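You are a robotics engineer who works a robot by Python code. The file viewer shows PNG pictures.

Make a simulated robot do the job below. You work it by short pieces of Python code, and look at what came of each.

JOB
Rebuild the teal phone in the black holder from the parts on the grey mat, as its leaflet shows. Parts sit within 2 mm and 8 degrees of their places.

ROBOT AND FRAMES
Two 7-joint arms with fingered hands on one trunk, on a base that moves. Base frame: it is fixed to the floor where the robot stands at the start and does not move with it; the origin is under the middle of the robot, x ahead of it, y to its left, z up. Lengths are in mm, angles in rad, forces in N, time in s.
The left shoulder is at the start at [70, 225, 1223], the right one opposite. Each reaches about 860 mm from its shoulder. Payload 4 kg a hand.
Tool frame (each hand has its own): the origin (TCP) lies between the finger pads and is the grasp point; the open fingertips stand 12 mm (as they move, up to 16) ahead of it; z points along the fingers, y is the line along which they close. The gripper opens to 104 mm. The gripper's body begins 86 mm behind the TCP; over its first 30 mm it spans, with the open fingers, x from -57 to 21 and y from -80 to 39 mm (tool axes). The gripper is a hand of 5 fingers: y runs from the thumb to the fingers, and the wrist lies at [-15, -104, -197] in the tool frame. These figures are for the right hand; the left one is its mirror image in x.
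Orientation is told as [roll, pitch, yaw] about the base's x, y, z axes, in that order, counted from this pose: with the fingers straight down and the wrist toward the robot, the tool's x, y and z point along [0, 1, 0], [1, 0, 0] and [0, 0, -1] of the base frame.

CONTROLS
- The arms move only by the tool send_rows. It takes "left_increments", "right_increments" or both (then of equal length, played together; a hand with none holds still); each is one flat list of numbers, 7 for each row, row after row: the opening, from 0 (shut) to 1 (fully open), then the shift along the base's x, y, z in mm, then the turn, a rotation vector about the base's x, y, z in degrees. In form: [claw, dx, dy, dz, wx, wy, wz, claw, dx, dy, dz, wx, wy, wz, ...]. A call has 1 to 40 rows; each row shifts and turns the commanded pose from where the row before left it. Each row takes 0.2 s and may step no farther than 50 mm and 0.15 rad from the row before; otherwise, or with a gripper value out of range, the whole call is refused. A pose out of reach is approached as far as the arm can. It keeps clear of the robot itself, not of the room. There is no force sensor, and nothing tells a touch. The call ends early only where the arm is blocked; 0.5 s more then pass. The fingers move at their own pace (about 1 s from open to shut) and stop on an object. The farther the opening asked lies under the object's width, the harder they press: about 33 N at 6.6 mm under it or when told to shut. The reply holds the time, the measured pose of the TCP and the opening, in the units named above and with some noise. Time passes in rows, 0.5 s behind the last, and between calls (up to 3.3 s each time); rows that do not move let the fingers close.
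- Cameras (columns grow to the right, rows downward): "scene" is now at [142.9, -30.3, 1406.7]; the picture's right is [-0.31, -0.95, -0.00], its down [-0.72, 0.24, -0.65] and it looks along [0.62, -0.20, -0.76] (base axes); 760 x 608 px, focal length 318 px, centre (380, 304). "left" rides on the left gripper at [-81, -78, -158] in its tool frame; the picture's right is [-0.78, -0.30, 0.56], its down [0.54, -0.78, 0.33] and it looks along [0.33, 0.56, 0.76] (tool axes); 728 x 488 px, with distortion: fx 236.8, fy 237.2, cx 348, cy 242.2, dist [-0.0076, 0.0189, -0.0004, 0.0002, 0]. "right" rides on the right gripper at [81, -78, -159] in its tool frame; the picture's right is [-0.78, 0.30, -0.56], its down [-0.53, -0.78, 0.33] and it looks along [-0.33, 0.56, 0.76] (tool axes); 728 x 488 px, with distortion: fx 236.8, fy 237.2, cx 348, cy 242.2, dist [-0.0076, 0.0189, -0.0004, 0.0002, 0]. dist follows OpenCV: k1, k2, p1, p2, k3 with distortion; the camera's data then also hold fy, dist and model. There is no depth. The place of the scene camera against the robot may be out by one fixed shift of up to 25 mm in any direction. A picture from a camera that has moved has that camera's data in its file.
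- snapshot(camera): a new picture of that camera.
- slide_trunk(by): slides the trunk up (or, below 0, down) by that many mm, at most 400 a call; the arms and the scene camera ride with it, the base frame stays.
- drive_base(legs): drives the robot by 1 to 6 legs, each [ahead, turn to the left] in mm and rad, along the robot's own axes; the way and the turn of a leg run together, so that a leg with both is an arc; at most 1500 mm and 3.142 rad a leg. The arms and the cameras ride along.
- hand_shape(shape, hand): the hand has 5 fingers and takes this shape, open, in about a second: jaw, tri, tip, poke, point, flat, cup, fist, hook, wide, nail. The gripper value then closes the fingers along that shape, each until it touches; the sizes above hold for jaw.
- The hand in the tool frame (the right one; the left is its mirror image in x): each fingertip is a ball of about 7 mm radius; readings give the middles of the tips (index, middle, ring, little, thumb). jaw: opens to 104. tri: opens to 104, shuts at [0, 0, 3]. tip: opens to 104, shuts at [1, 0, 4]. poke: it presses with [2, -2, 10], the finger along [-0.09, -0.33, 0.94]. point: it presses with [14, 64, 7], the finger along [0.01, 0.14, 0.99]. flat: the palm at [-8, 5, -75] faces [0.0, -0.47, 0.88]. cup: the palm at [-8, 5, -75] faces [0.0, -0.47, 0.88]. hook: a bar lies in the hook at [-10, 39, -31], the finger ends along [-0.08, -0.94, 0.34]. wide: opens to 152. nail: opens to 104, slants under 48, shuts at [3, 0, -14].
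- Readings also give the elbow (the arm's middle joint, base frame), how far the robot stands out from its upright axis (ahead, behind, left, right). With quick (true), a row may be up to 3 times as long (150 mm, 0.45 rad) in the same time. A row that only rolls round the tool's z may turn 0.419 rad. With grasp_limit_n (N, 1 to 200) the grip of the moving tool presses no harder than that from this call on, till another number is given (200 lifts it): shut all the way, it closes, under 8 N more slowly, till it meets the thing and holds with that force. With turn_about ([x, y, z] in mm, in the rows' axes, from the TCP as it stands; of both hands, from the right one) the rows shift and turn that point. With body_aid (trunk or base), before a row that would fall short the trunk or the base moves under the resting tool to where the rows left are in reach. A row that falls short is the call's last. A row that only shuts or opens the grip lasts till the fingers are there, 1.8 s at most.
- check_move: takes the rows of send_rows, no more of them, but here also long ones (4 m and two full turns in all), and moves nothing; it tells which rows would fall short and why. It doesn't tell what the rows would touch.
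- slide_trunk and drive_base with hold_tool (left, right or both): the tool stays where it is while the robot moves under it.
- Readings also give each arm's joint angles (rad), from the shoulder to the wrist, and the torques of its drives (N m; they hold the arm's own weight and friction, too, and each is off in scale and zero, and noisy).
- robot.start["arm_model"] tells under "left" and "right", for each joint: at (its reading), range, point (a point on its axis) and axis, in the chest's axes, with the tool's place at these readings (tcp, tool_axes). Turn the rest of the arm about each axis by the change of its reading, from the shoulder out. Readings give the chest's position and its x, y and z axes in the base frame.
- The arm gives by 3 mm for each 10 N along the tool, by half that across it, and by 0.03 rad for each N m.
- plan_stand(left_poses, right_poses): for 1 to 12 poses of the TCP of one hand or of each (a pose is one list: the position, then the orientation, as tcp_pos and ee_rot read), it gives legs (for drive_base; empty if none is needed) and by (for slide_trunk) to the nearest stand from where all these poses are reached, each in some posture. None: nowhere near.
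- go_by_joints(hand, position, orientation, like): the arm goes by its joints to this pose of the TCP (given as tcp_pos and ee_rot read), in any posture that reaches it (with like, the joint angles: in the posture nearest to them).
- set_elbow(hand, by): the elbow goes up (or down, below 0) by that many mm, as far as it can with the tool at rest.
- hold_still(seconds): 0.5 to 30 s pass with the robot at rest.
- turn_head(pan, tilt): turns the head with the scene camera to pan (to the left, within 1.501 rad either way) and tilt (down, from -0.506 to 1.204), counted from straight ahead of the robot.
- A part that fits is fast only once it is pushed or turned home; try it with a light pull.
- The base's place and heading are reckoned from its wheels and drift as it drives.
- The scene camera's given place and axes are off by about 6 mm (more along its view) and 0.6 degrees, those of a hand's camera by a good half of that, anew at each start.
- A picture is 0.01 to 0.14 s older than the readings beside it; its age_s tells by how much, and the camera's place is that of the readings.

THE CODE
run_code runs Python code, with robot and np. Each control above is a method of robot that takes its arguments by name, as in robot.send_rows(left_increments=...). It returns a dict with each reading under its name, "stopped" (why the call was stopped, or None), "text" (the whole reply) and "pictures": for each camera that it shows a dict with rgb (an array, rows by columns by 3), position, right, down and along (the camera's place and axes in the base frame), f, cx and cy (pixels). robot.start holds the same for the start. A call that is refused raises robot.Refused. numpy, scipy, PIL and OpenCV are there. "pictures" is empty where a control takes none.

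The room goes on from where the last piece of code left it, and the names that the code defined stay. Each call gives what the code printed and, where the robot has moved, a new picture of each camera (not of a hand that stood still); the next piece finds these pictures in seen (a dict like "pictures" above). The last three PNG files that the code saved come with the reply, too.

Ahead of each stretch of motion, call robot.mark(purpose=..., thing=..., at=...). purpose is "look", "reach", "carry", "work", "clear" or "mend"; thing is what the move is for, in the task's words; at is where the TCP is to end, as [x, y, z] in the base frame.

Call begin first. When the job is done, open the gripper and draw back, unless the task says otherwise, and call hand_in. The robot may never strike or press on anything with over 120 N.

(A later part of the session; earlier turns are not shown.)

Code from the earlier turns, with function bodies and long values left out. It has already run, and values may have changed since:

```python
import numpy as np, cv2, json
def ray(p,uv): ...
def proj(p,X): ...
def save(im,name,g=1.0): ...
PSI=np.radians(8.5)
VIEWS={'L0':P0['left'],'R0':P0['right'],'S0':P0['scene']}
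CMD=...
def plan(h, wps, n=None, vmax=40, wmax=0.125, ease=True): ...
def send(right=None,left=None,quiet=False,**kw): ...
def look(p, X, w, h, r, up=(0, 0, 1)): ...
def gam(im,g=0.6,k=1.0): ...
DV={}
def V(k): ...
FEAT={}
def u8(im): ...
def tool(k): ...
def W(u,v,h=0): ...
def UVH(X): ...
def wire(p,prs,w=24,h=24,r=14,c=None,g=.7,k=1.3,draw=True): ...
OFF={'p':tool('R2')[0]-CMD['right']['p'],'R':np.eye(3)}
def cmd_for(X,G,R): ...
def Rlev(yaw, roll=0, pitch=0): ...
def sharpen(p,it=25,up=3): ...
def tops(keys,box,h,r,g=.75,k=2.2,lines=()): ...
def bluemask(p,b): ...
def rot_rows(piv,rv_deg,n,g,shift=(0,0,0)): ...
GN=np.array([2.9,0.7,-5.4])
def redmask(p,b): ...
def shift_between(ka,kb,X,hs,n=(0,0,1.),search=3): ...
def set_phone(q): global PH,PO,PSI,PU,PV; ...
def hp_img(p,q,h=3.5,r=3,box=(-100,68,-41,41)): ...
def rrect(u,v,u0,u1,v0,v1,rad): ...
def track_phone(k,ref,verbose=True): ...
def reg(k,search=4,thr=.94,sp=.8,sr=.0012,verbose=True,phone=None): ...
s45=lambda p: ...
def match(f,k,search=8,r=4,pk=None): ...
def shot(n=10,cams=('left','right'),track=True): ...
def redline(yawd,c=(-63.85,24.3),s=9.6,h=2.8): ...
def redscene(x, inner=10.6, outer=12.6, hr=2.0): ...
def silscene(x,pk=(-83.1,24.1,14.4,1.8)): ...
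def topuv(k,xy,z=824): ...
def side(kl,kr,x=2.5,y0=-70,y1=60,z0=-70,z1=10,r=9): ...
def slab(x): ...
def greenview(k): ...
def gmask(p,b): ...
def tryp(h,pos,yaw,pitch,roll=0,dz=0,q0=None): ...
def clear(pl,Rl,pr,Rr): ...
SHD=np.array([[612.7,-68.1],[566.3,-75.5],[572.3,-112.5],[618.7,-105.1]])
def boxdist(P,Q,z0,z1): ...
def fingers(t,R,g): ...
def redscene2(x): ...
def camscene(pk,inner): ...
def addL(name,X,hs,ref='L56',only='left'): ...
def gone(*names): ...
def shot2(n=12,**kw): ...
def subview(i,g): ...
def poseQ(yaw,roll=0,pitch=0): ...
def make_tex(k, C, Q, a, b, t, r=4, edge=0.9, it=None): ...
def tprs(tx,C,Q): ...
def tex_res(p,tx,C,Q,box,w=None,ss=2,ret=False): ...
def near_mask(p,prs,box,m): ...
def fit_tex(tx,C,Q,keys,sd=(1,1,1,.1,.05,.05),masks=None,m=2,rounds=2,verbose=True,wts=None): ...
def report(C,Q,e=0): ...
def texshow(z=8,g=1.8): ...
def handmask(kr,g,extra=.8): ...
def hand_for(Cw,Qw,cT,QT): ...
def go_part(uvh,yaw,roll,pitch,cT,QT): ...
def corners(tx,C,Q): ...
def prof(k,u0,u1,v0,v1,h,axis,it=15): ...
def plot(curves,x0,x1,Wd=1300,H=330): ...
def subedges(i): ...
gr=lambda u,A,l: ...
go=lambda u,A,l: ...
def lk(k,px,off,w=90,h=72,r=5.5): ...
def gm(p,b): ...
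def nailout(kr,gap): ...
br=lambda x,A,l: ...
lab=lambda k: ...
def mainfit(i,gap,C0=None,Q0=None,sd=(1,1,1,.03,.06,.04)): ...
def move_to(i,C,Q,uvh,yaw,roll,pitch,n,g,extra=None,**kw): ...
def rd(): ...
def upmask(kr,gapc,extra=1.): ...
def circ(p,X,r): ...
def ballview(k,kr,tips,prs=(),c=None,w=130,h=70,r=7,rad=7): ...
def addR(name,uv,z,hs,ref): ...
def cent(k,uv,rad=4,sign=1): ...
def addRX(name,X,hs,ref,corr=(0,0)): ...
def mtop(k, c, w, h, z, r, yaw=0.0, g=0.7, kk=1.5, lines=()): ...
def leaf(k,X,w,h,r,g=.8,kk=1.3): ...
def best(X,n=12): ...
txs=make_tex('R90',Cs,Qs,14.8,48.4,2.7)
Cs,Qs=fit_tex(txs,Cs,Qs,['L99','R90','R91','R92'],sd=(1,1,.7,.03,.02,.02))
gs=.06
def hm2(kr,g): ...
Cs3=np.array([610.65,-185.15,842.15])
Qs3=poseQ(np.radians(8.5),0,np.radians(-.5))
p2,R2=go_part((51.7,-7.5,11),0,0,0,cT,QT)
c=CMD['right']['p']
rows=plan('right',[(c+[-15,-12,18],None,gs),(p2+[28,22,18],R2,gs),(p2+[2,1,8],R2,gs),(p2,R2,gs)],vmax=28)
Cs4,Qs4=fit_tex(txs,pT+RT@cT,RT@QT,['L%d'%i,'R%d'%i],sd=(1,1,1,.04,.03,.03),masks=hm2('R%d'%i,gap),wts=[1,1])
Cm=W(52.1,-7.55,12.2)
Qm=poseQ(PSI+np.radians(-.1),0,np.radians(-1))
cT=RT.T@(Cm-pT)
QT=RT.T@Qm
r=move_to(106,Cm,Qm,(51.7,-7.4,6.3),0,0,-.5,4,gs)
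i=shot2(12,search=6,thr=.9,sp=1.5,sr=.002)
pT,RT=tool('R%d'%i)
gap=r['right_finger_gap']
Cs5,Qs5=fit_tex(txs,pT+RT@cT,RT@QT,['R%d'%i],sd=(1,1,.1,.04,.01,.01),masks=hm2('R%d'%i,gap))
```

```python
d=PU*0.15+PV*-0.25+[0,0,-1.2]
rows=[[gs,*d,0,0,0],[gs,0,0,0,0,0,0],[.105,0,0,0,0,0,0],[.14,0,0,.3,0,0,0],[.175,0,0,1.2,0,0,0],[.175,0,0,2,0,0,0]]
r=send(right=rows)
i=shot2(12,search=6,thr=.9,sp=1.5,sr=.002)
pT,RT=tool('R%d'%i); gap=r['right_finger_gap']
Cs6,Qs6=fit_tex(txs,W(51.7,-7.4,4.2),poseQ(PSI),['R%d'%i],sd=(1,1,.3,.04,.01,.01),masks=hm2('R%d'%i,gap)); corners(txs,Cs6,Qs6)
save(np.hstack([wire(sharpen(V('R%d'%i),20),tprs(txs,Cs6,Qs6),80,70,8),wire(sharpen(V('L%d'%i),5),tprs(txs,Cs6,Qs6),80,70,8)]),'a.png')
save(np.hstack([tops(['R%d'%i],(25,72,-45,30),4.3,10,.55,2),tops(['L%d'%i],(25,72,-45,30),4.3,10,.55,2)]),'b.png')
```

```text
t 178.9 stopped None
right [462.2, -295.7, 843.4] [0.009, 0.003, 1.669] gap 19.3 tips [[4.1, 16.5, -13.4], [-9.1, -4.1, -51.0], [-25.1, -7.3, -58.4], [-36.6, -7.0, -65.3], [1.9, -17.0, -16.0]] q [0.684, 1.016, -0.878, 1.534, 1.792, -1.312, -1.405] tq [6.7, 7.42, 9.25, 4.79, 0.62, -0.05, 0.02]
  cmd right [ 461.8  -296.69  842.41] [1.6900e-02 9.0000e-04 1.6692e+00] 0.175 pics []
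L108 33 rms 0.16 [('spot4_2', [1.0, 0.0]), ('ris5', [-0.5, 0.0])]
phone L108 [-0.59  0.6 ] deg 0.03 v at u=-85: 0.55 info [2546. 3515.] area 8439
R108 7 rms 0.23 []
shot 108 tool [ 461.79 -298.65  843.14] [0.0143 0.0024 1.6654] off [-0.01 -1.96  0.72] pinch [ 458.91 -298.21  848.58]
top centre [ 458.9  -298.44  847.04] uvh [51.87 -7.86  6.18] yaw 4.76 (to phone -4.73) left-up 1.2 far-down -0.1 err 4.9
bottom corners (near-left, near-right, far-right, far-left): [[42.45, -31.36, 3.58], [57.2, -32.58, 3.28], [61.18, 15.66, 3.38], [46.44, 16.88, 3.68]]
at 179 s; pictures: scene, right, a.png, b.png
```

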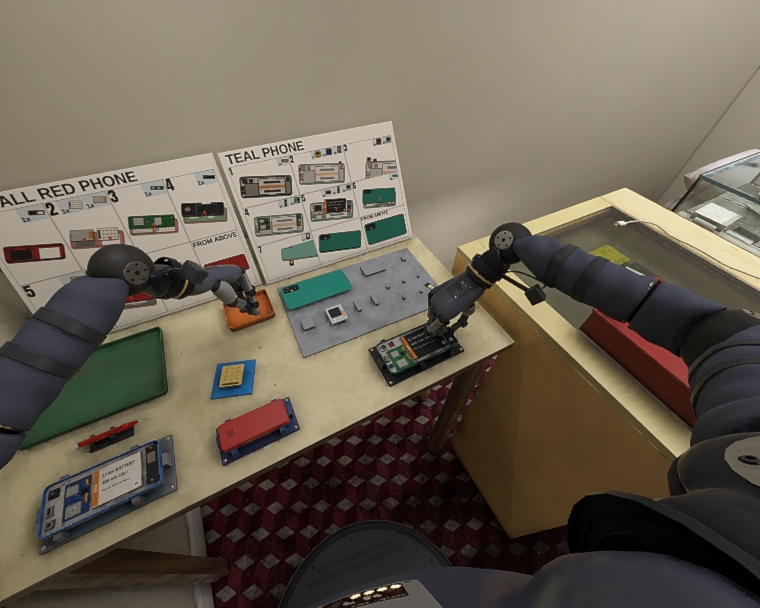

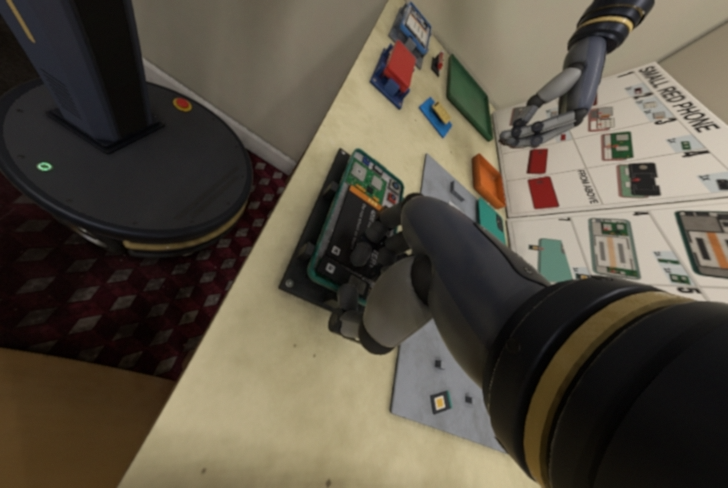

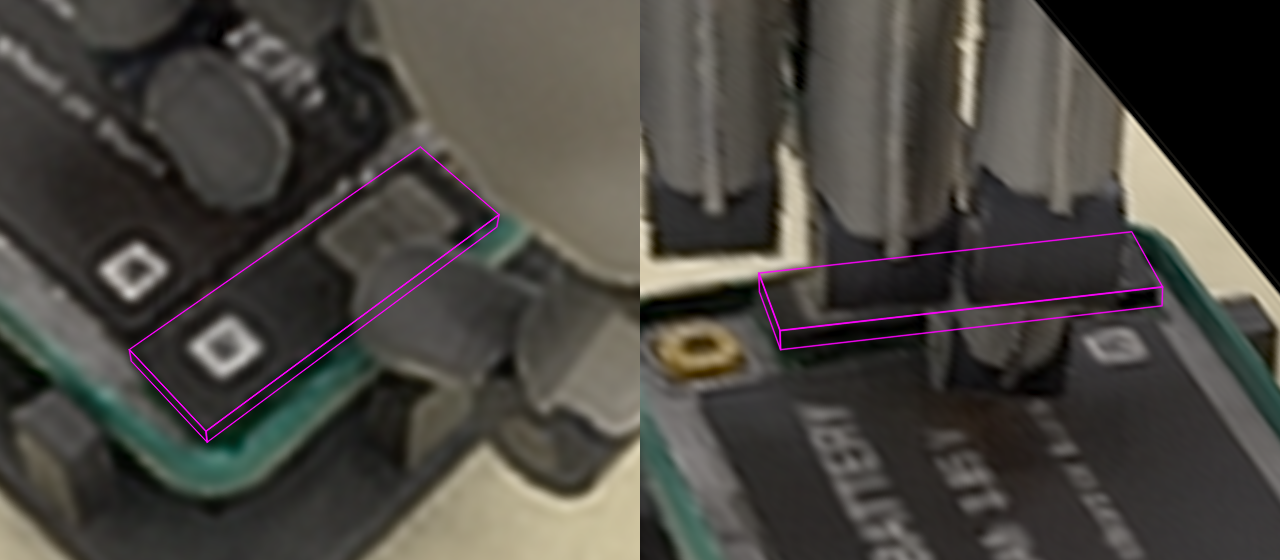

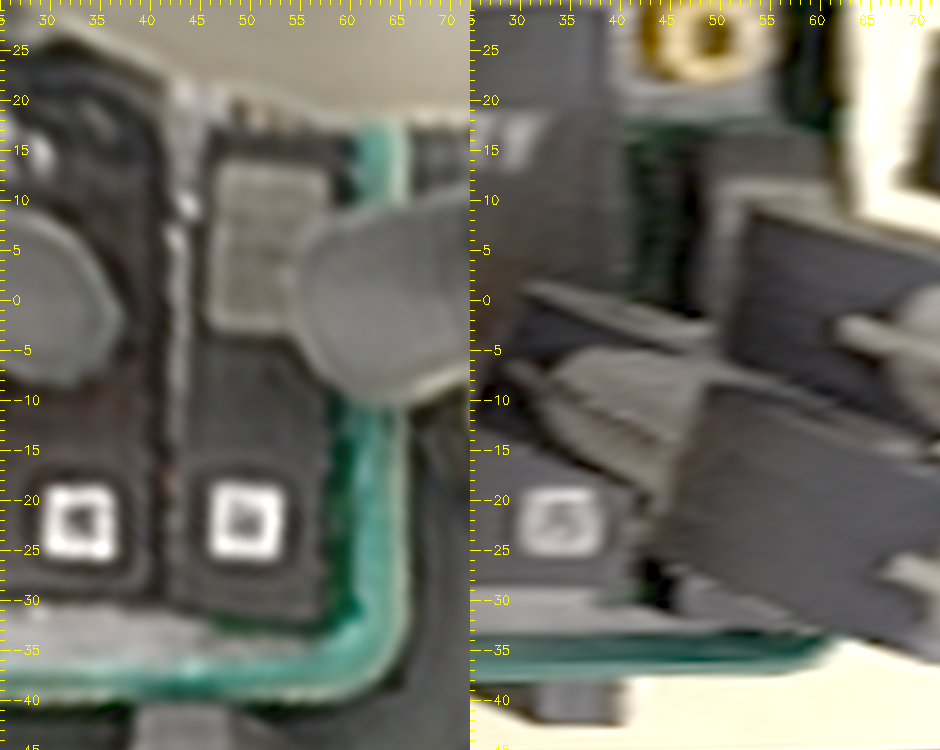

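```python
L=sharpen(V('L108'),6); Rr=sharpen(V('R108'),20)
def lk(p,X,w,h,r,g=.5,k=2.2): im,to,bk=look(p,X,w,h,r); return u8(gam(np.clip(im,0,255),g,k)),to,bk
a,toL,bkL=lk(L,W(50,12,3),44,30,16); b,_,_=lk(sharpen(V('L102'),6),W(50,12,3),44,30,16)
c_,_,_=lk(sharpen(V('R100'),20),W(50,-22,3),44,30,16); d_,toR,bkR=lk(Rr,W(50,-22,3),44,30,16)
save(np.vstack([np.hstack([a,b]),np.hstack([d_,c_])]),'a.png')
print(UVH(L['position']),UVH(Rr['position']),UVH(V('R100')['position']))
e,_,_=lk(sharpen(V('R99'),20),W(50,-15,2),60,50,12); f_,_,_=lk(sharpen(V('R96'),20),W(50,-15,2),60,50,12)
save(np.hstack([e,f_]),'b.png')
```

```text
[-332.04810449  112.90026425  242.04916448] [128.71230842 -87.1748246  163.13568227] [ 79.04684897 -80.27160023 160.25373898]
at 179 s; pictures: a.png, b.png
```

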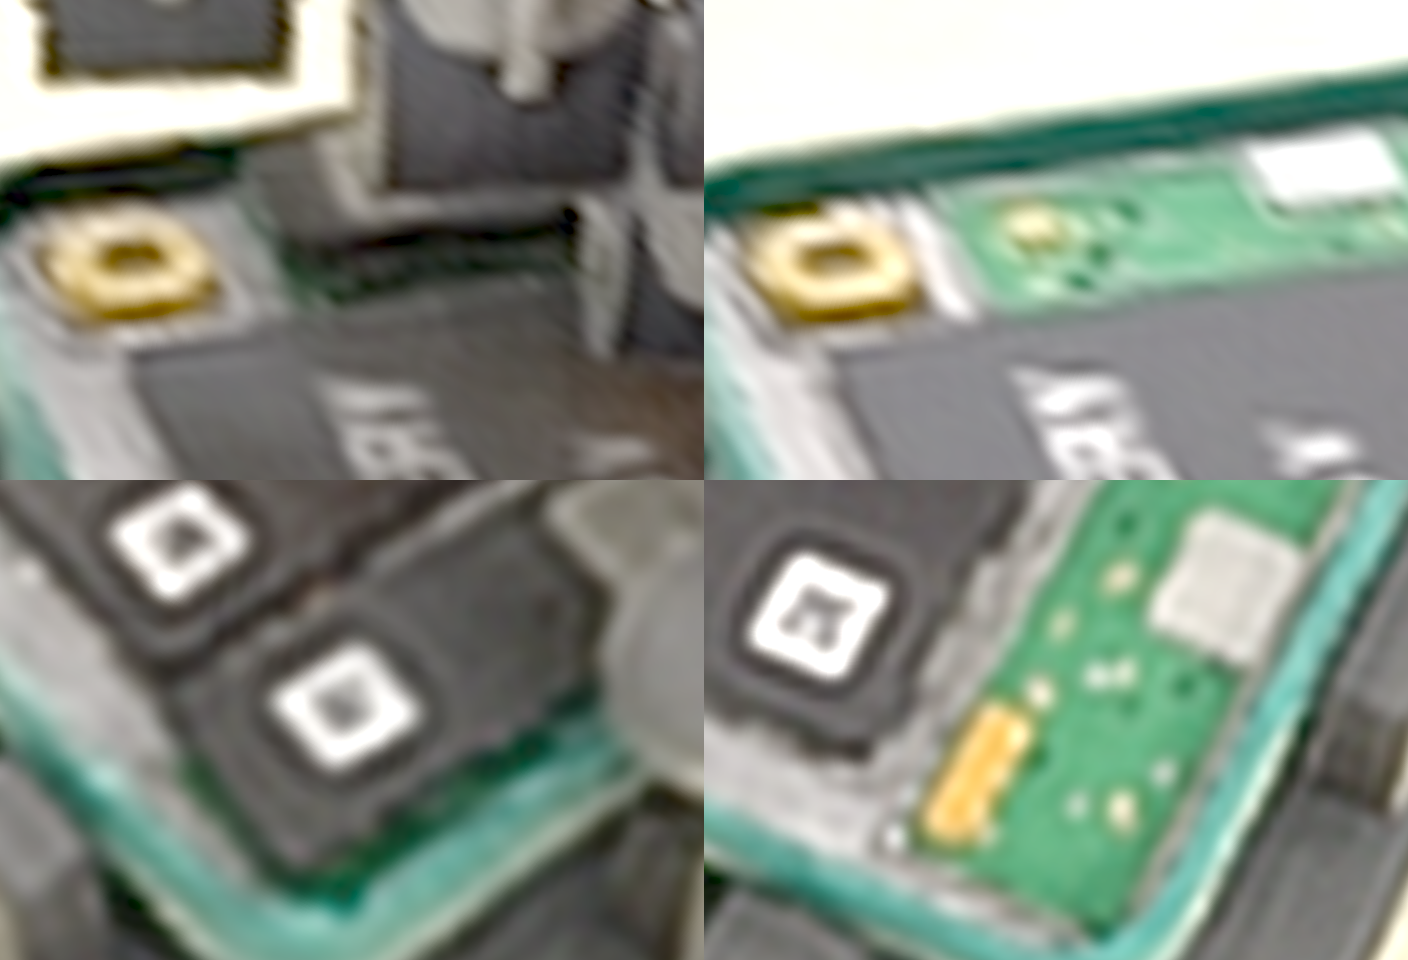

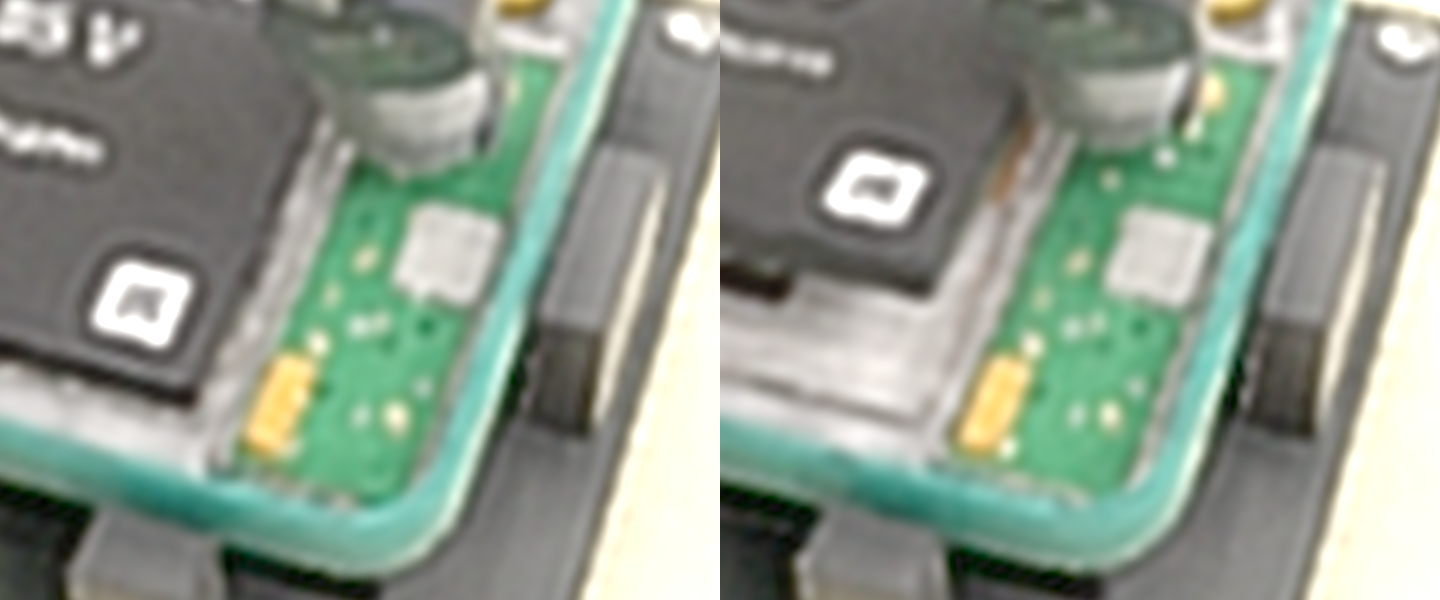

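```python
polyL=bkL(np.array([(200,120),(315,120),(345,115),(372,190),(385,205),(560,195),(565,310),(200,340)]))
def mkm(kr,gap,polyL):
    mR=hm2(kr,gap)
    def mk(p,b):
        if p['cam']=='right': return mR(p,b)
        gx,gy=np.meshgrid(np.arange(b[0],b[2]),np.arange(b[1],b[3])); M=np.zeros(p['rgb'].shape[:2],np.uint8); cv2.fillPoly(M,[np.round(polyL).astype(np.int32)],1); return M[gy,gx].astype(float)
    return mk
for h0 in(4.2,6.2):
    C_,Q_=fit_tex(txs,W(51.8,-7.8,h0),Qs6,['L108','R108'],sd=(1,1,2,.04,.02,.02),masks=mkm('R108',19.3,polyL)); corners(txs,C_,Q_)
Cs6,Qs6=C_,Q_
save(texshow(10),'a.png')
# grille far-left corner
uvL=bkL(np.array([(352,212),(288,232)])); uvR=proj(V('R108'),np.array([W(46.8,13.6,4.3),W(45.7,17.2,4.3)]))
for j in range(2):
    dl=ray(V('L108'),uvL[j:j+1])[0]; dr=ray(V('R108'),uvR[j:j+1])[0]; A=np.stack([dl,-dr],1); t=np.linalg.lstsq(A,V('R108')['position']-V('L108')['position'],rcond=None)[0]
    print(UVH(V('L108')['position']+dl*t[0]).round(2),UVH(V('R108')['position']+dr*t[1]).round(2))
```

```text
top centre [ 459.2  -298.02  846.3 ] uvh [51.51 -7.49  5.44] yaw 4.55 (to phone -4.93) left-up 1.0 far-down -0.6 err 6.3
bottom corners (near-left, near-right, far-right, far-left): [[42.01, -30.94, 2.62], [56.76, -32.21, 2.35], [60.91, 16.01, 2.85], [46.17, 17.28, 3.12]]
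top centre [ 459.2  -297.99  846.28] uvh [51.48 -7.48  5.41] yaw 4.58 (to phone -4.90) left-up 1.2 far-down -0.7 err 6.1
bottom corners (near-left, near-right, far-right, far-left): [[41.98, -30.93, 2.58], [56.73, -32.19, 2.28], [60.86, 16.03, 2.85], [46.12, 17.29, 3.15]]
[47.89 12.53  6.31] [47.8  12.36  6.25]
[46.86 16.89  6.13] [46.51 16.18  5.85]
at 179 s; pictures: a.png
```

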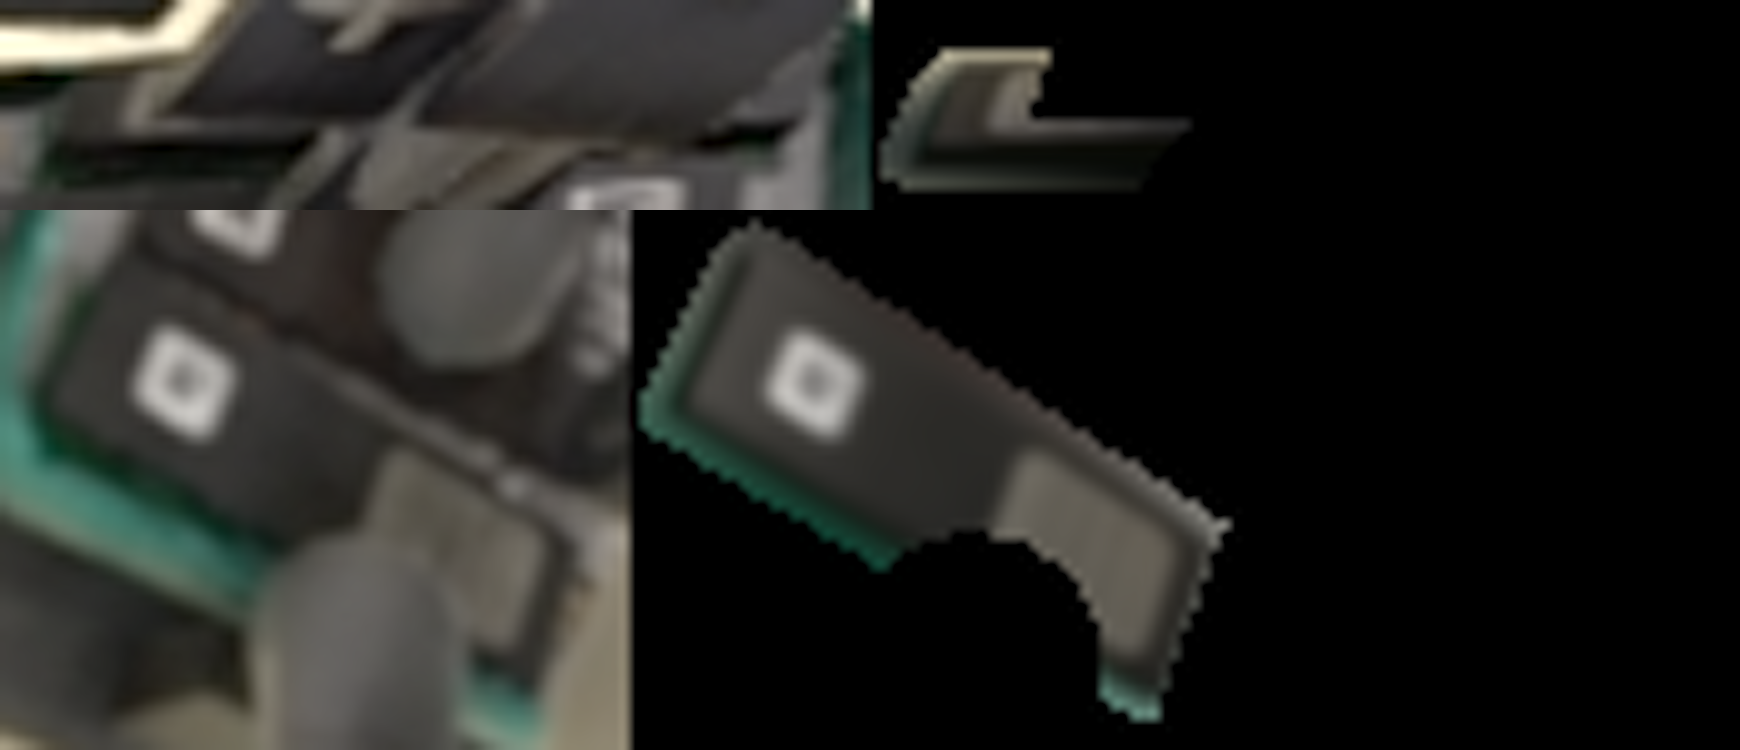

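```python
gq=.055
pT,RT=tool('R108'); pin=UVH(pT+RT@GN); print(pin)
d=W(51.6,-7.5,0)-W(pin[0],pin[1],0); dz=(5.3-1.3)-pin[2]
robot.mark(purpose='work', thing='speaker', at=[float(x) for x in CMD['right']['p']+d+[0,0,dz]])
piv=CMD['right']['R']@GN
rows=[[.11,*d,0,0,0],[gq,0,0,0,0,0,0],[gq,0,0,dz/2,0,0,0],[gq,0,0,dz/2,0,0,0],[gq,0,0,0,0,0,0]]+rot_rows(piv,(0,0,5.0),3,gq)
r=send(right=rows)
i=shot2(12,search=6,thr=.9,sp=1.5,sr=.002)
pT,RT=tool('R%d'%i); gap=r['right_finger_gap']; print(UVH(pT+RT@GN))
Cs7,Qs7=fit_tex(txs,W(51.6,-7.4,5.3),poseQ(PSI-.03),['R%d'%i],sd=(1,1,.05,.04,.005,.005),masks=hm2('R%d'%i,gap)); corners(txs,Cs7,Qs7)
save(np.hstack([wire(sharpen(V('R%d'%i),20),tprs(txs,Cs7,Qs7),80,70,8),wire(sharpen(V('L%d'%i),5),tprs(txs,Cs7,Qs7),80,70,8)]),'a.png')
save(np.hstack([tops(['R%d'%i],(25,72,-45,30),5.2,10,.55,2),tops(['L%d'%i],(25,72,-45,30),5.2,10,.55,2)]),'b.png')
```

```text
[51.64081328 -7.80298301  7.71596104]
t 181.8 stopped None
right [463.0, -296.9, 841.0] [0.014, -0.004, 1.755] gap 6.7 tips [[3.2, 10.9, -14.2], [-7.3, -4.2, -46.9], [-24.7, -6.8, -55.0], [-36.4, -7.7, -62.5], [3.0, -10.7, -15.1]] q [0.707, 0.983, -0.887, 1.485, 1.794, -1.379, -1.487] tq [6.56, 6.95, 7.71, 3.95, 0.34, -0.07, -0.02]
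  cmd right [ 462.12 -296.34  838.7 ] [1.6900e-02 9.0000e-04 1.7564e+00] 0.055 pics []
L109 33 rms 0.1 []
phone L109 [-0.66  0.59] deg 0.03 v at u=-85: 0.55 info [2498. 3537.] area 8483
R109 5 rms 0.13 []
shot 109 tool [ 462.44 -298.48  840.5 ] [ 0.0174 -0.0021  1.7516] off [ 0.32 -2.14  1.8 ] pinch [ 459.55 -298.31  845.95]
[51.91589131 -7.17927236  5.09048107]
top centre [ 458.13 -298.51  846.17] uvh [51.88 -8.61  5.31] yaw 6.11 (to phone -3.36) left-up 3.5 far-down 1.0 err 5.0
bottom corners (near-left, near-right, far-right, far-left): [[42.92, -32.36, 3.47], [57.67, -33.24, 2.57], [60.51, 15.07, 1.76], [45.76, 15.95, 2.66]]
at 182 s; pictures: scene, right, a.png, b.png
```

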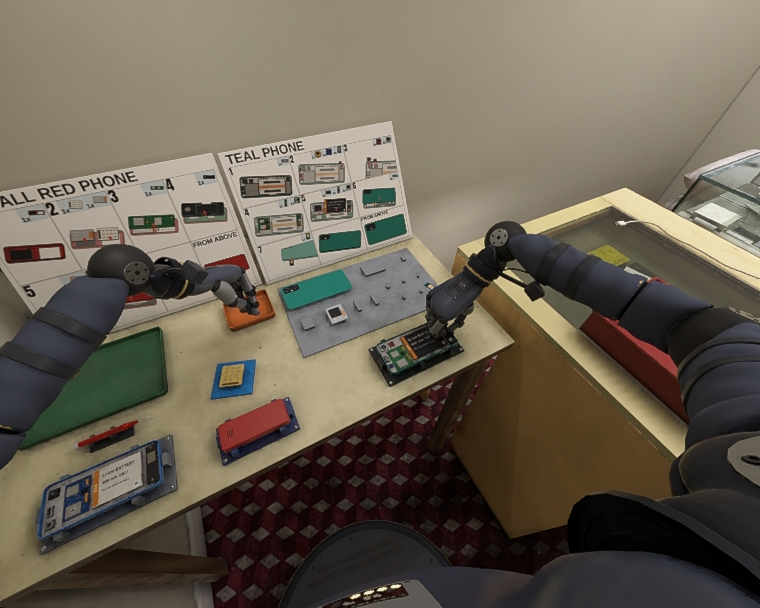

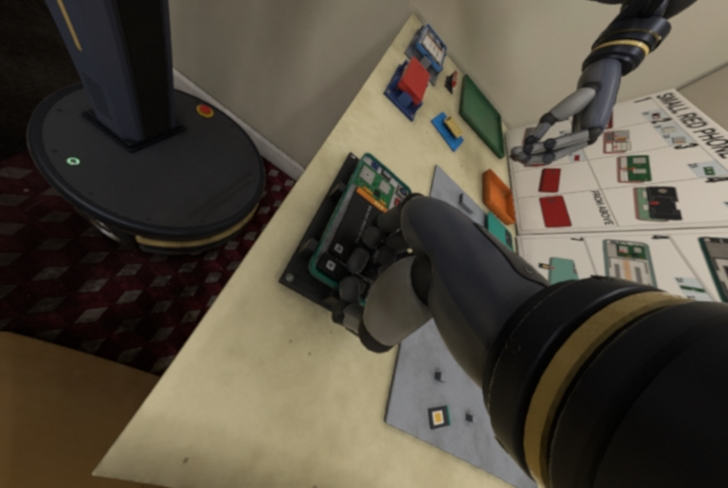

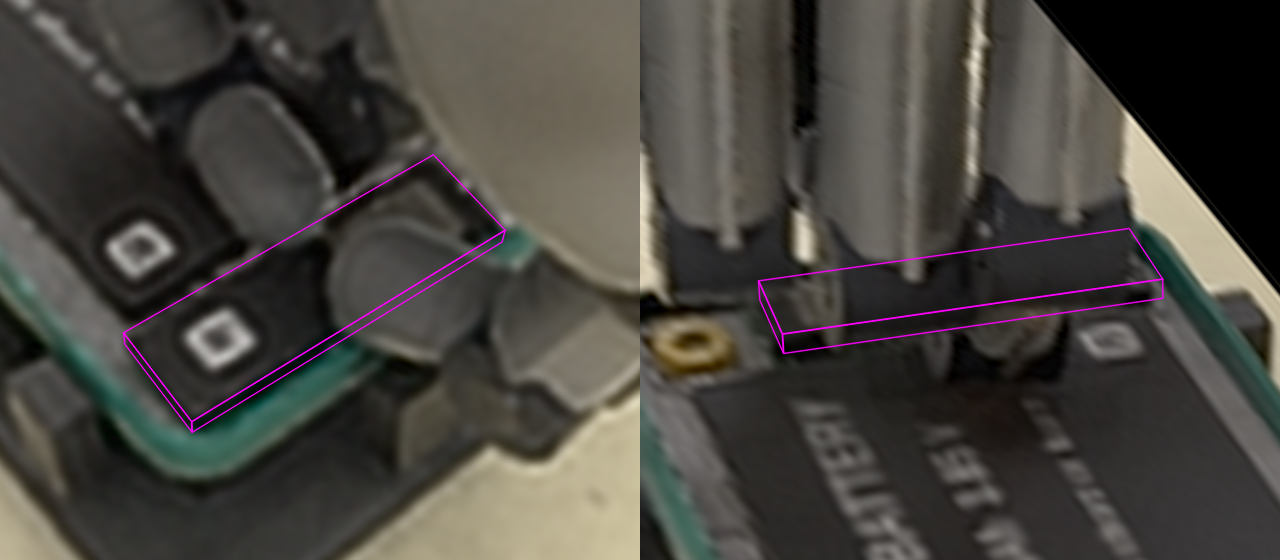

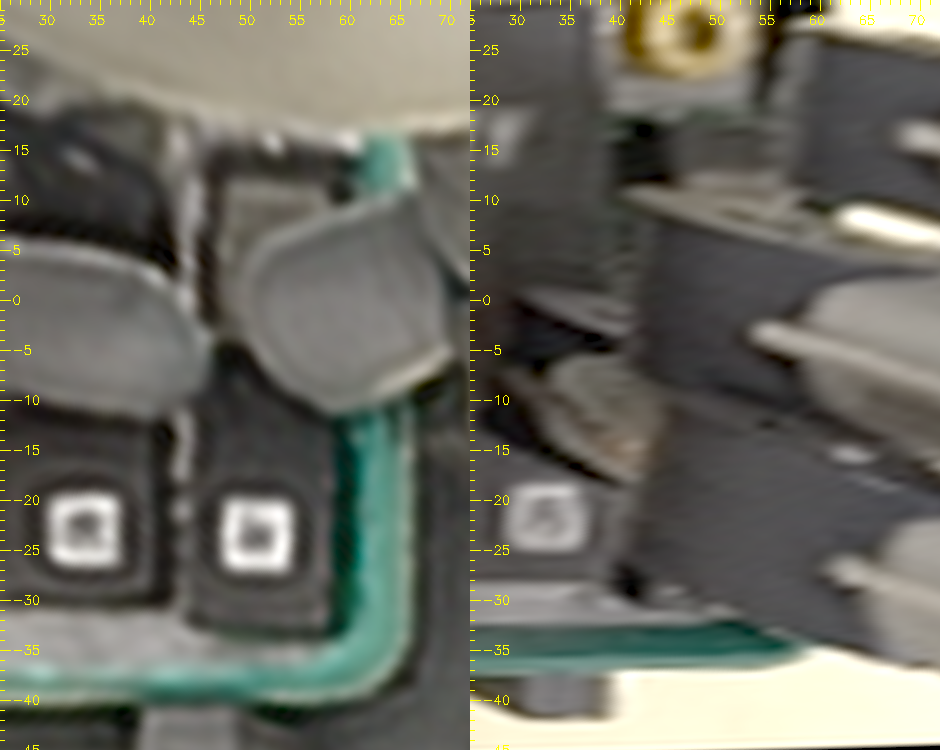

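```python
piv=CMD['right']['R']@GN
rows=rot_rows(piv,(0,0,5.0),3,gq,shift=PV*0.9)
r=send(right=rows)
i=shot2(12,search=6,thr=.9,sp=1.5,sr=.002)
pT,RT=tool('R%d'%i); gap=r['right_finger_gap']; print(UVH(pT+RT@GN))
Cs7,Qs7=fit_tex(txs,W(51.6,-7.8,5.0),poseQ(PSI-.02),['R%d'%i],sd=(1,1,.05,.04,.005,.005),masks=hm2('R%d'%i,gap)); corners(txs,Cs7,Qs7)
save(np.hstack([tops(['R%d'%i],(25,72,-45,30),5.0,10,.55,2),tops(['L%d'%i],(25,72,-45,30),5.0,10,.55,2)]),'b.png')
```

```text
t 182.8 stopped None
right [463.4, -296.0, 841.8] [0.017, 0.0, 1.847] gap 5.4 tips [[3.1, 10.1, -12.7], [-7.3, -4.2, -46.9], [-24.7, -6.8, -55.0], [-36.4, -7.7, -62.5], [1.9, -10.7, -14.6]] q [0.735, 0.953, -0.901, 1.454, 1.785, -1.445, -1.553] tq [6.62, 5.91, 7.11, 3.32, 0.05, 0.05, -0.03]
  cmd right [ 463.01 -295.94  838.7 ] [1.6900e-02 9.0000e-04 1.8437e+00] 0.055 pics []
L110 33 rms 0.08 []
phone L110 [-0.59  0.36] deg -0.13 v at u=-85: 0.55 info [2357. 3291.] area 7969
R110 4 rms 0.24 []
shot 110 tool [ 462.2  -297.58  841.21] [0.0192 0.0027 1.8406] off [-0.8  -1.63  2.51] pinch [ 459.32 -297.63  846.66]
[51.15888993 -6.9325917   5.80167761]
top centre [ 457.89 -298.13  845.89] uvh [51.42 -8.42  5.03] yaw 5.70 (to phone -3.62) left-up 3.2 far-down 0.1 err 4.9
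bottom corners (near-left, near-right, far-right, far-left): [[42.37, -32.1, 2.8], [57.12, -33.04, 1.97], [60.17, 15.27, 1.87], [45.43, 16.2, 2.7]]
at 183 s; pictures: scene, right, b.png
```

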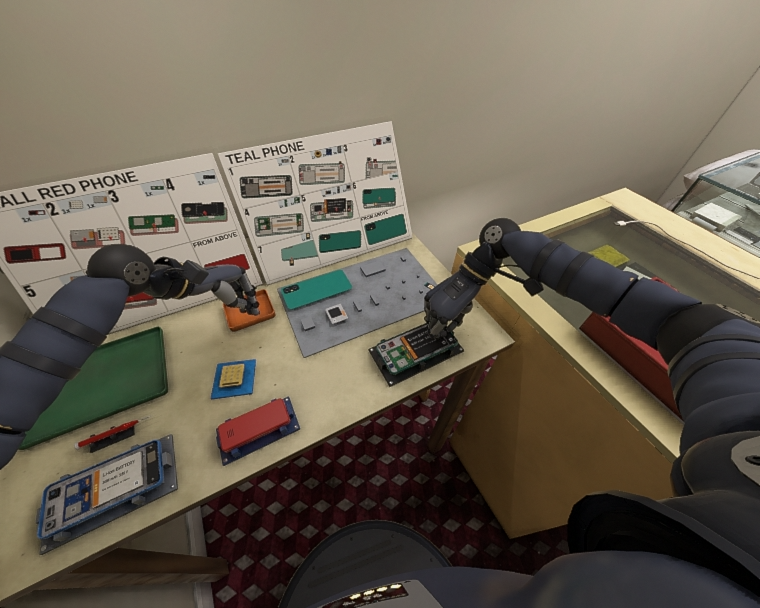

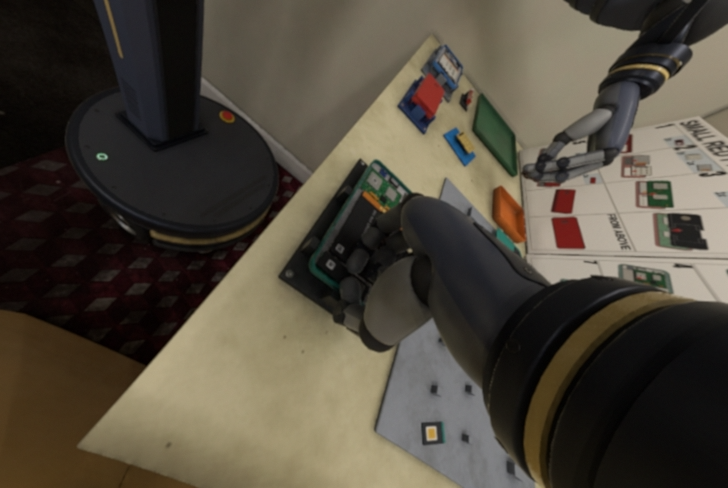

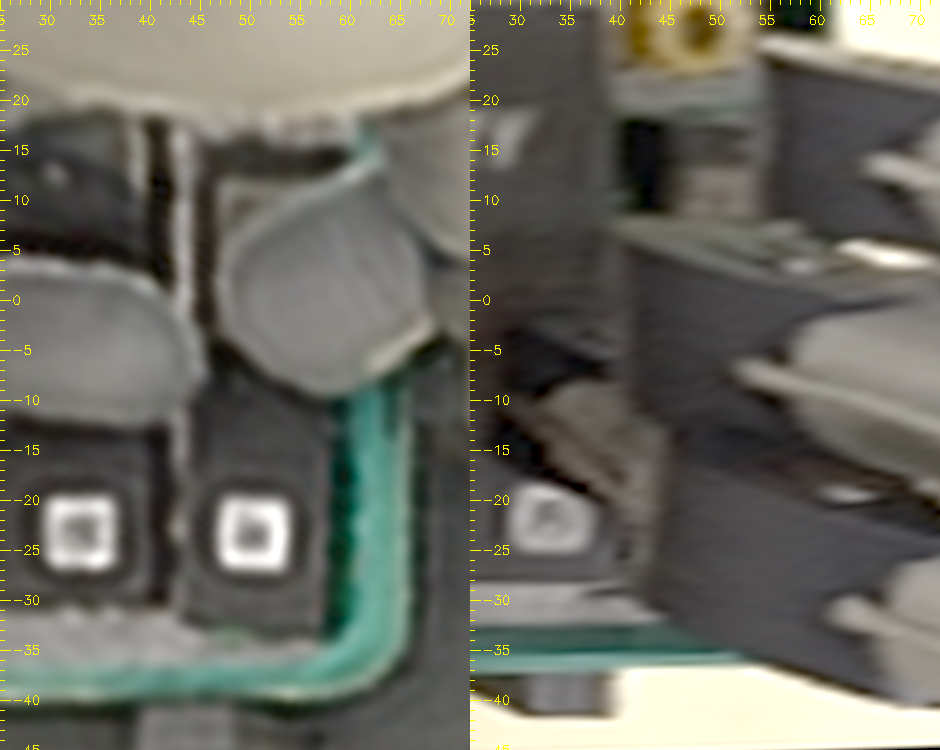

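```python
r=send(right=[[gq,0,0,-1,0,0,0],[gq,0,0,-.8,0,0,0],[gq,0,0,0,0,0,0]])
i=shot2(12,search=6,thr=.9,sp=1.5,sr=.002)
pT,RT=tool('R%d'%i); gap=r['right_finger_gap']; print(UVH(pT+RT@GN))
save(np.hstack([tops(['R%d'%i],(25,72,-45,30),5.0,10,.55,2),tops(['L%d'%i],(25,72,-45,30),5.0,10,.55,2)]),'b.png')
Ch=np.r_[np.mean(SHD,0)[:2],831.6]; print(Ch)
def bestv(X,n=10):
    sc=[]
    for k,p0 in VIEWS.items():
        try: p=V(k)
        except Exception: continue
        if (X-p['position'])@p['along']<30 or k not in DV: continue
        uv=proj(p,X)[0]; H,Wd=p['rgb'].shape[:2]
        if not(35<uv[0]<Wd-35 and 35<uv[1]<H-35): continue
        J=np.stack([proj(p,X+[1,0,0])[0]-uv,proj(p,X+[0,1,0])[0]-uv],1); s=np.linalg.svd(J)[1]; sc.append((round(float(s.min()),2),round(float(s.max()),2),k))
    return sorted(sc,reverse=True)[:n]
bv=bestv(Ch,14); print(bv)
save(np.vstack([np.hstack([mtop(b[2],Ch,50,58,831.6,7,np.radians(9)) for b in bv[j:j+4]]) for j in(0,4)]),'a.png')
```

```text
t 183.5 stopped None
right [462.6, -296.1, 840.0] [0.015, 0.0, 1.847] gap 7.3 tips [[3.9, 9.1, -13.8], [-7.3, -4.2, -46.9], [-24.7, -6.8, -55.0], [-36.4, -7.7, -62.5], [2.8, -10.7, -14.7]] q [0.735, 0.953, -0.901, 1.454, 1.784, -1.443, -1.553] tq [5.36, 5.68, 6.55, 3.72, 0.14, 0.02, -0.06]
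  cmd right [ 463.01 -295.94  836.9 ] [1.6900e-02 9.0000e-04 1.8437e+00] 0.055 pics []
L111 33 rms 0.09 []
phone L111 [-0.61  0.38] deg -0.13 v at u=-85: 0.57 info [2407. 3305.] area 8065
R111 3 rms 0.05 []
shot 111 tool [ 462.91 -298.07  840.41] [ 1.9100e-02 -8.0000e-04  1.8443e+00] off [-0.1  -2.13  3.52] pinch [ 460.03 -298.16  845.87]
[51.81088731 -6.33683153  5.00593162]
[592.5 -90.3 831.6]
[(1.68, 2.96, 'R47'), (1.68, 2.95, 'R48'), (1.62, 2.79, 'R49'), (1.57, 1.69, 'R63'), (1.57, 1.68, 'R64'), (1.5, 1.6, 'R65'), (1.49, 1.59, 'R62'), (1.46, 2.67, 'R12'), (1.46, 2.66, 'R11'), (1.46, 1.55, 'R56'), (1.43, 3.8, 'R4'), (1.43, 3.78, 'R3'), (1.41, 3.68, 'R5'), (1.29, 2.97, 'R6')]
at 184 s; pictures: scene, b.png, a.png
```

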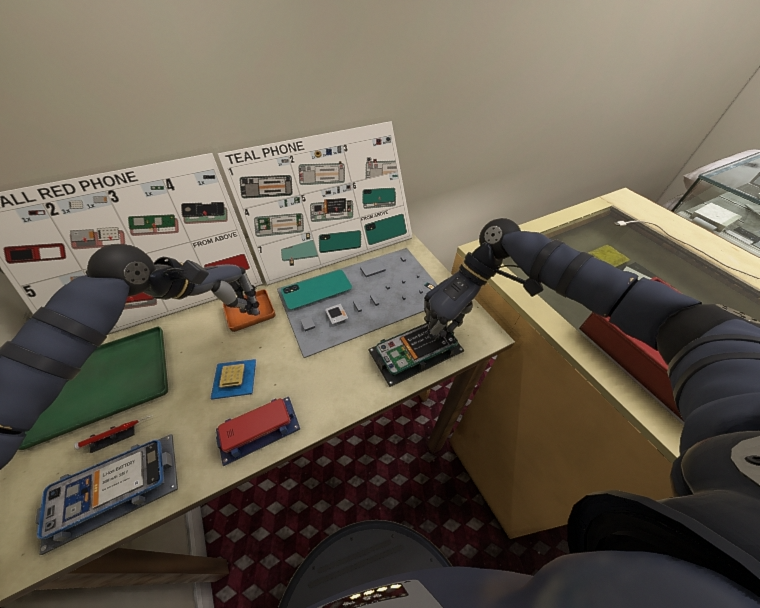

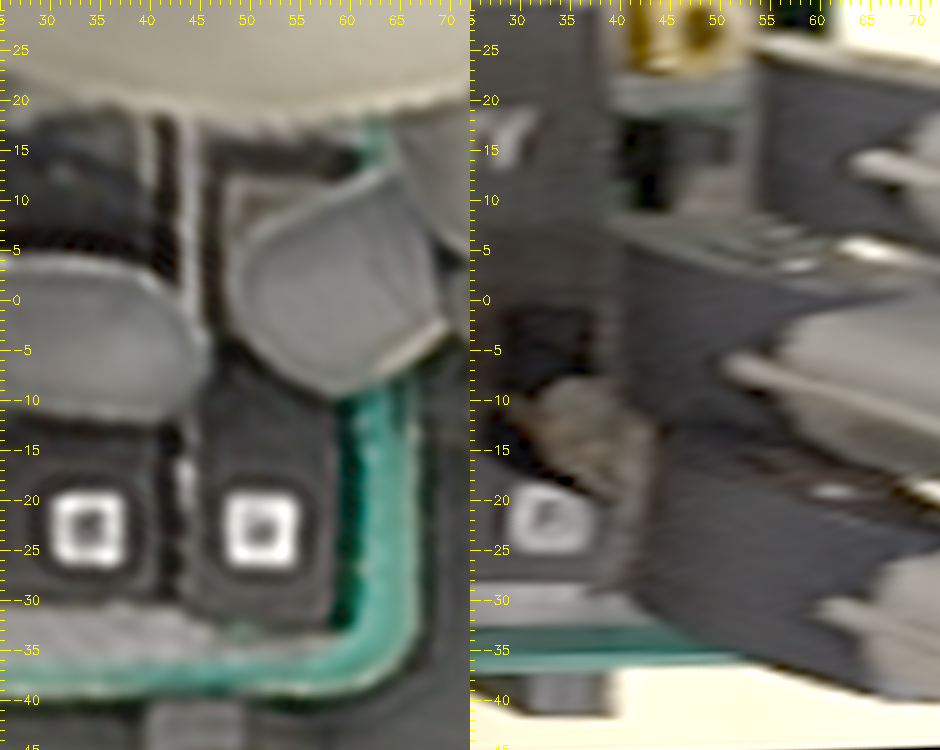

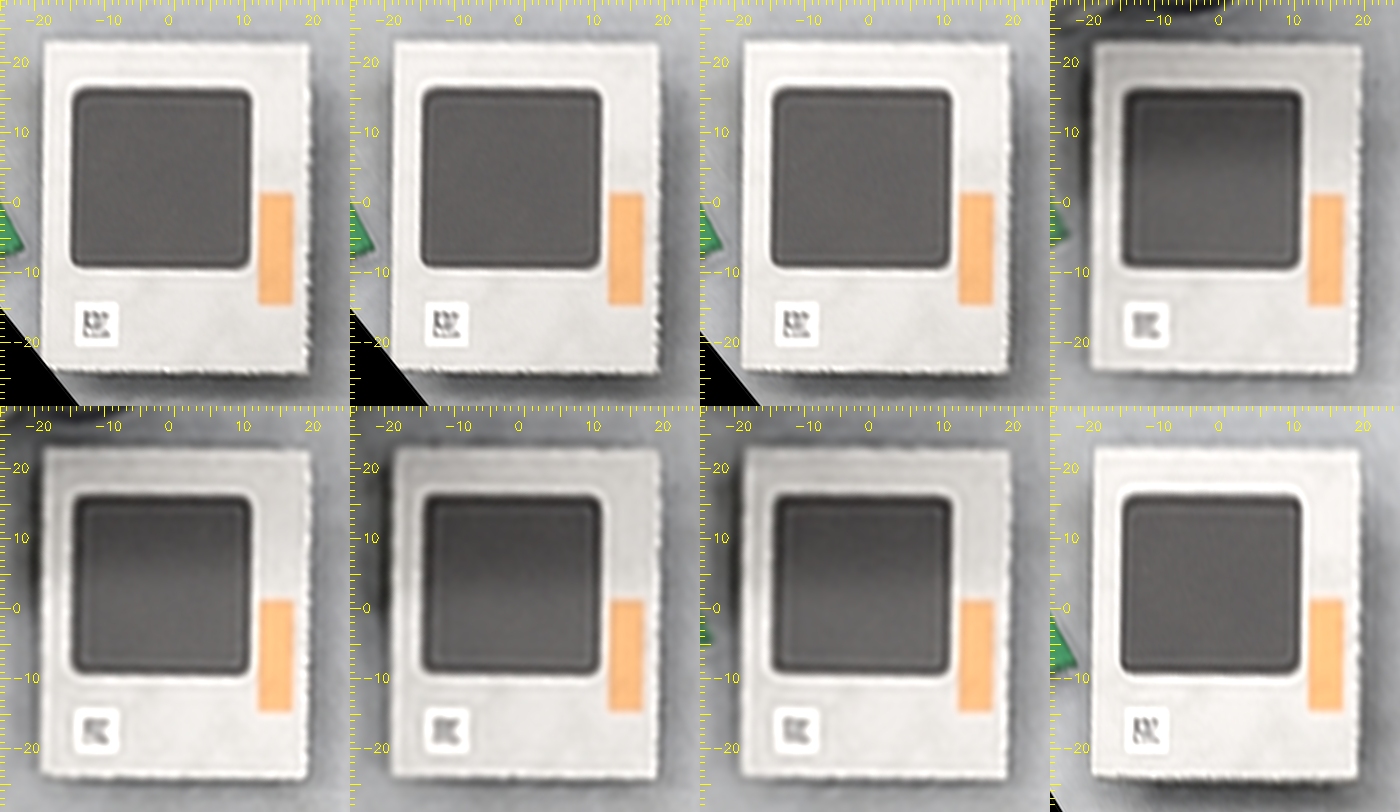

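```python
Ch=np.array([592.2,-90.25,831.6]); Qh=poseQ(np.radians(8.75))
txh=make_tex('R48',Ch,Qh,37.6,46.6,1.8,it=8)
Ch,Qh=fit_tex(txh,Ch,Qh,['L110','R48','R63','R103'],sd=(1,1,.7,.03,.02,.02),masks=None,wts=[1,1,1,.01])
gone('shQR','shB','shO')
OFF['p']=np.array([-0.2,-2.7,-0.6]); Rh=Rlev(np.radians(8.75+87)); gh=.45
ph=cmd_for(Ch+[0,0,3.],GN,Rh); c=CMD['right']['p']
print(clear(CMD['left']['p'],CMD['left']['R'],ph,Rh))
rows=plan('right',[(c+[0,0,14],None,gq),(c+[22,28,30],None,.15),(ph+[-22,-32,30],Rh,gh),(ph+[-2,-2,11],Rh,gh),(ph,Rh,gh)],vmax=34)
print(len(rows),np.round(np.c_[rows[:,0],c+np.cumsum(rows[:,1:4],0)],2))
print(robot.check_move(right_increments=[float(v) for v in rows.ravel()])['text'][:200])
```

```text
top centre [592.18 -90.26 831.6 ] uvh [-131.95  157.73   -9.27] yaw 8.46 (to phone -0.86) left-up -0.4 far-down 0.0 err 4.0
59.13922090315177
15 [[ 6.0000e-02  4.6301e+02 -2.9594e+02  8.4325e+02]
 [ 6.0000e-02  4.6301e+02 -2.9594e+02  8.5093e+02]
 [ 9.0000e-02  4.6735e+02 -2.9065e+02  8.5870e+02]
 [ 1.3000e-01  4.7866e+02 -2.7641e+02  8.6562e+02]
 [ 1.7000e-01  4.9090e+02 -2.5940e+02  8.6686e+02]
 [ 2.2000e-01  5.0503e+02 -2.3697e+02  8.6650e+02]
 [ 2.7000e-01  5.2106e+02 -2.0976e+02  8.6574e+02]
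 [ 3.2000e-01  5.3766e+02 -1.8073e+02  8.6454e+02]
 [ 3.8000e-01  5.5340e+02 -1.5318e+02  8.6294e+02]
 [ 4.2000e-01  5.6700e+02 -1.3012e+02  8.6100e+02]
 [ 4.5000e-01  5.7792e+02 -1.1283e+02  8.5806e+02]
 [ 4.5000e-01  5.8727e+02 -9.8460e+01  8.5059e+02]
 [ 4.5000e-01  5.9274e+02 -9.0660e+01  8.4238e+02]
 [ 4.5000e-01  5.9470e+02 -8.8520e+01  8.3538e+02]
 [ 4.5000e-01  5.9534e+02 -8.7960e+01  8.2980e+02]]
every row is in reach
right fingertips at the last pose, as now bent (base frame): [[591.0, -79.0, 845.0], [603.0, -92.0, 878.0], [621.0, -93.0, 886.0], [632.0, -93.0, 893.0], [593.0, -100.0, 846.0]]
at 184 s; pictures: scene
```

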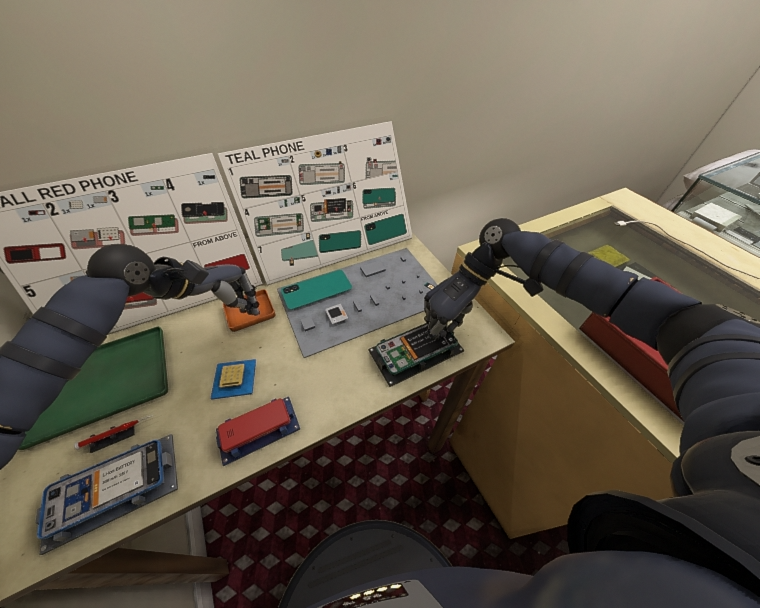

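```python
robot.mark(purpose='reach', thing='shield', at=[float(x) for x in ph])
r=send(right=rows,grasp_limit_n=25)
i=shot2(12,search=6,thr=.9,sp=1.5,sr=.002)
pT,RT=tool('R%d'%i); print('pinch in part',Qh.T@(pT+RT@GN-Ch))
print(UVH(V('R%d'%i)['position']))
Cs8,Qs8=fit_tex(txs,W(52,-8,5.2),poseQ(PSI-.05),['L%d'%i],sd=(1.5,1.5,.01,.04,.002,.002)); corners(txs,Cs8,Qs8)
save(np.hstack([tops(['L%d'%i],(25,72,-45,35),5.2,10,.6,1.8),tops(['R%d'%i],(25,72,-45,35),5.2,10,.6,1.8)]),'b.png')
save(np.hstack([wire(sharpen(V('R%d'%i),20),tprs(txh,Ch,Qh),80,70,8),wire(sharpen(V('L%d'%i),5),tprs(txh,Ch,Qh),80,70,8)]),'a.png')
```

```text
t 186.9 stopped None
right [595.4, -89.0, 829.2] [-0.002, 0.003, 1.675] gap 44.5 tips [[0.7, 30.6, -14.0], [-7.3, -4.2, -46.9], [-24.7, -6.8, -55.0], [-36.4, -7.7, -62.5], [0.9, -31.0, -13.7]] q [0.993, 0.351, -1.028, 0.974, 1.569, -1.288, -1.292] tq [10.93, 0.54, 6.98, 6.96, 0.53, 0.09, 0.08]
  cmd right [595.34 -87.96 829.8 ] [-0.      0.      1.6712] 0.45 pics []
L112 26 rms 0.05 []
phone L112 [-0.69  0.41] deg -0.1 v at u=-85: 0.56 info [2648. 4075.] area 9669
R112 no features
shot 112 tool [595.46 -88.82 830.48] [2.0000e-04 1.3000e-03 1.6735e+00] off [ 0.13 -0.86  0.68] pinch [592.51 -88.42 835.88]
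pinch in part [0.594956   1.74373314 4.29293989]
[-55.61786032  77.62830736 149.29508321]
top centre [ 459.4  -298.59  846.06] uvh [52.21 -7.08  5.2 ] yaw 7.00 (to phone -2.35) left-up -8.1 far-down 1.0 err 13.4
bottom corners (near-left, near-right, far-right, far-left): [[44.27, -31.03, 1.9], [58.92, -31.6, 3.97], [60.9, 16.75, 3.16], [46.26, 17.32, 1.09]]
at 187 s; pictures: scene, right, b.png, a.png
```

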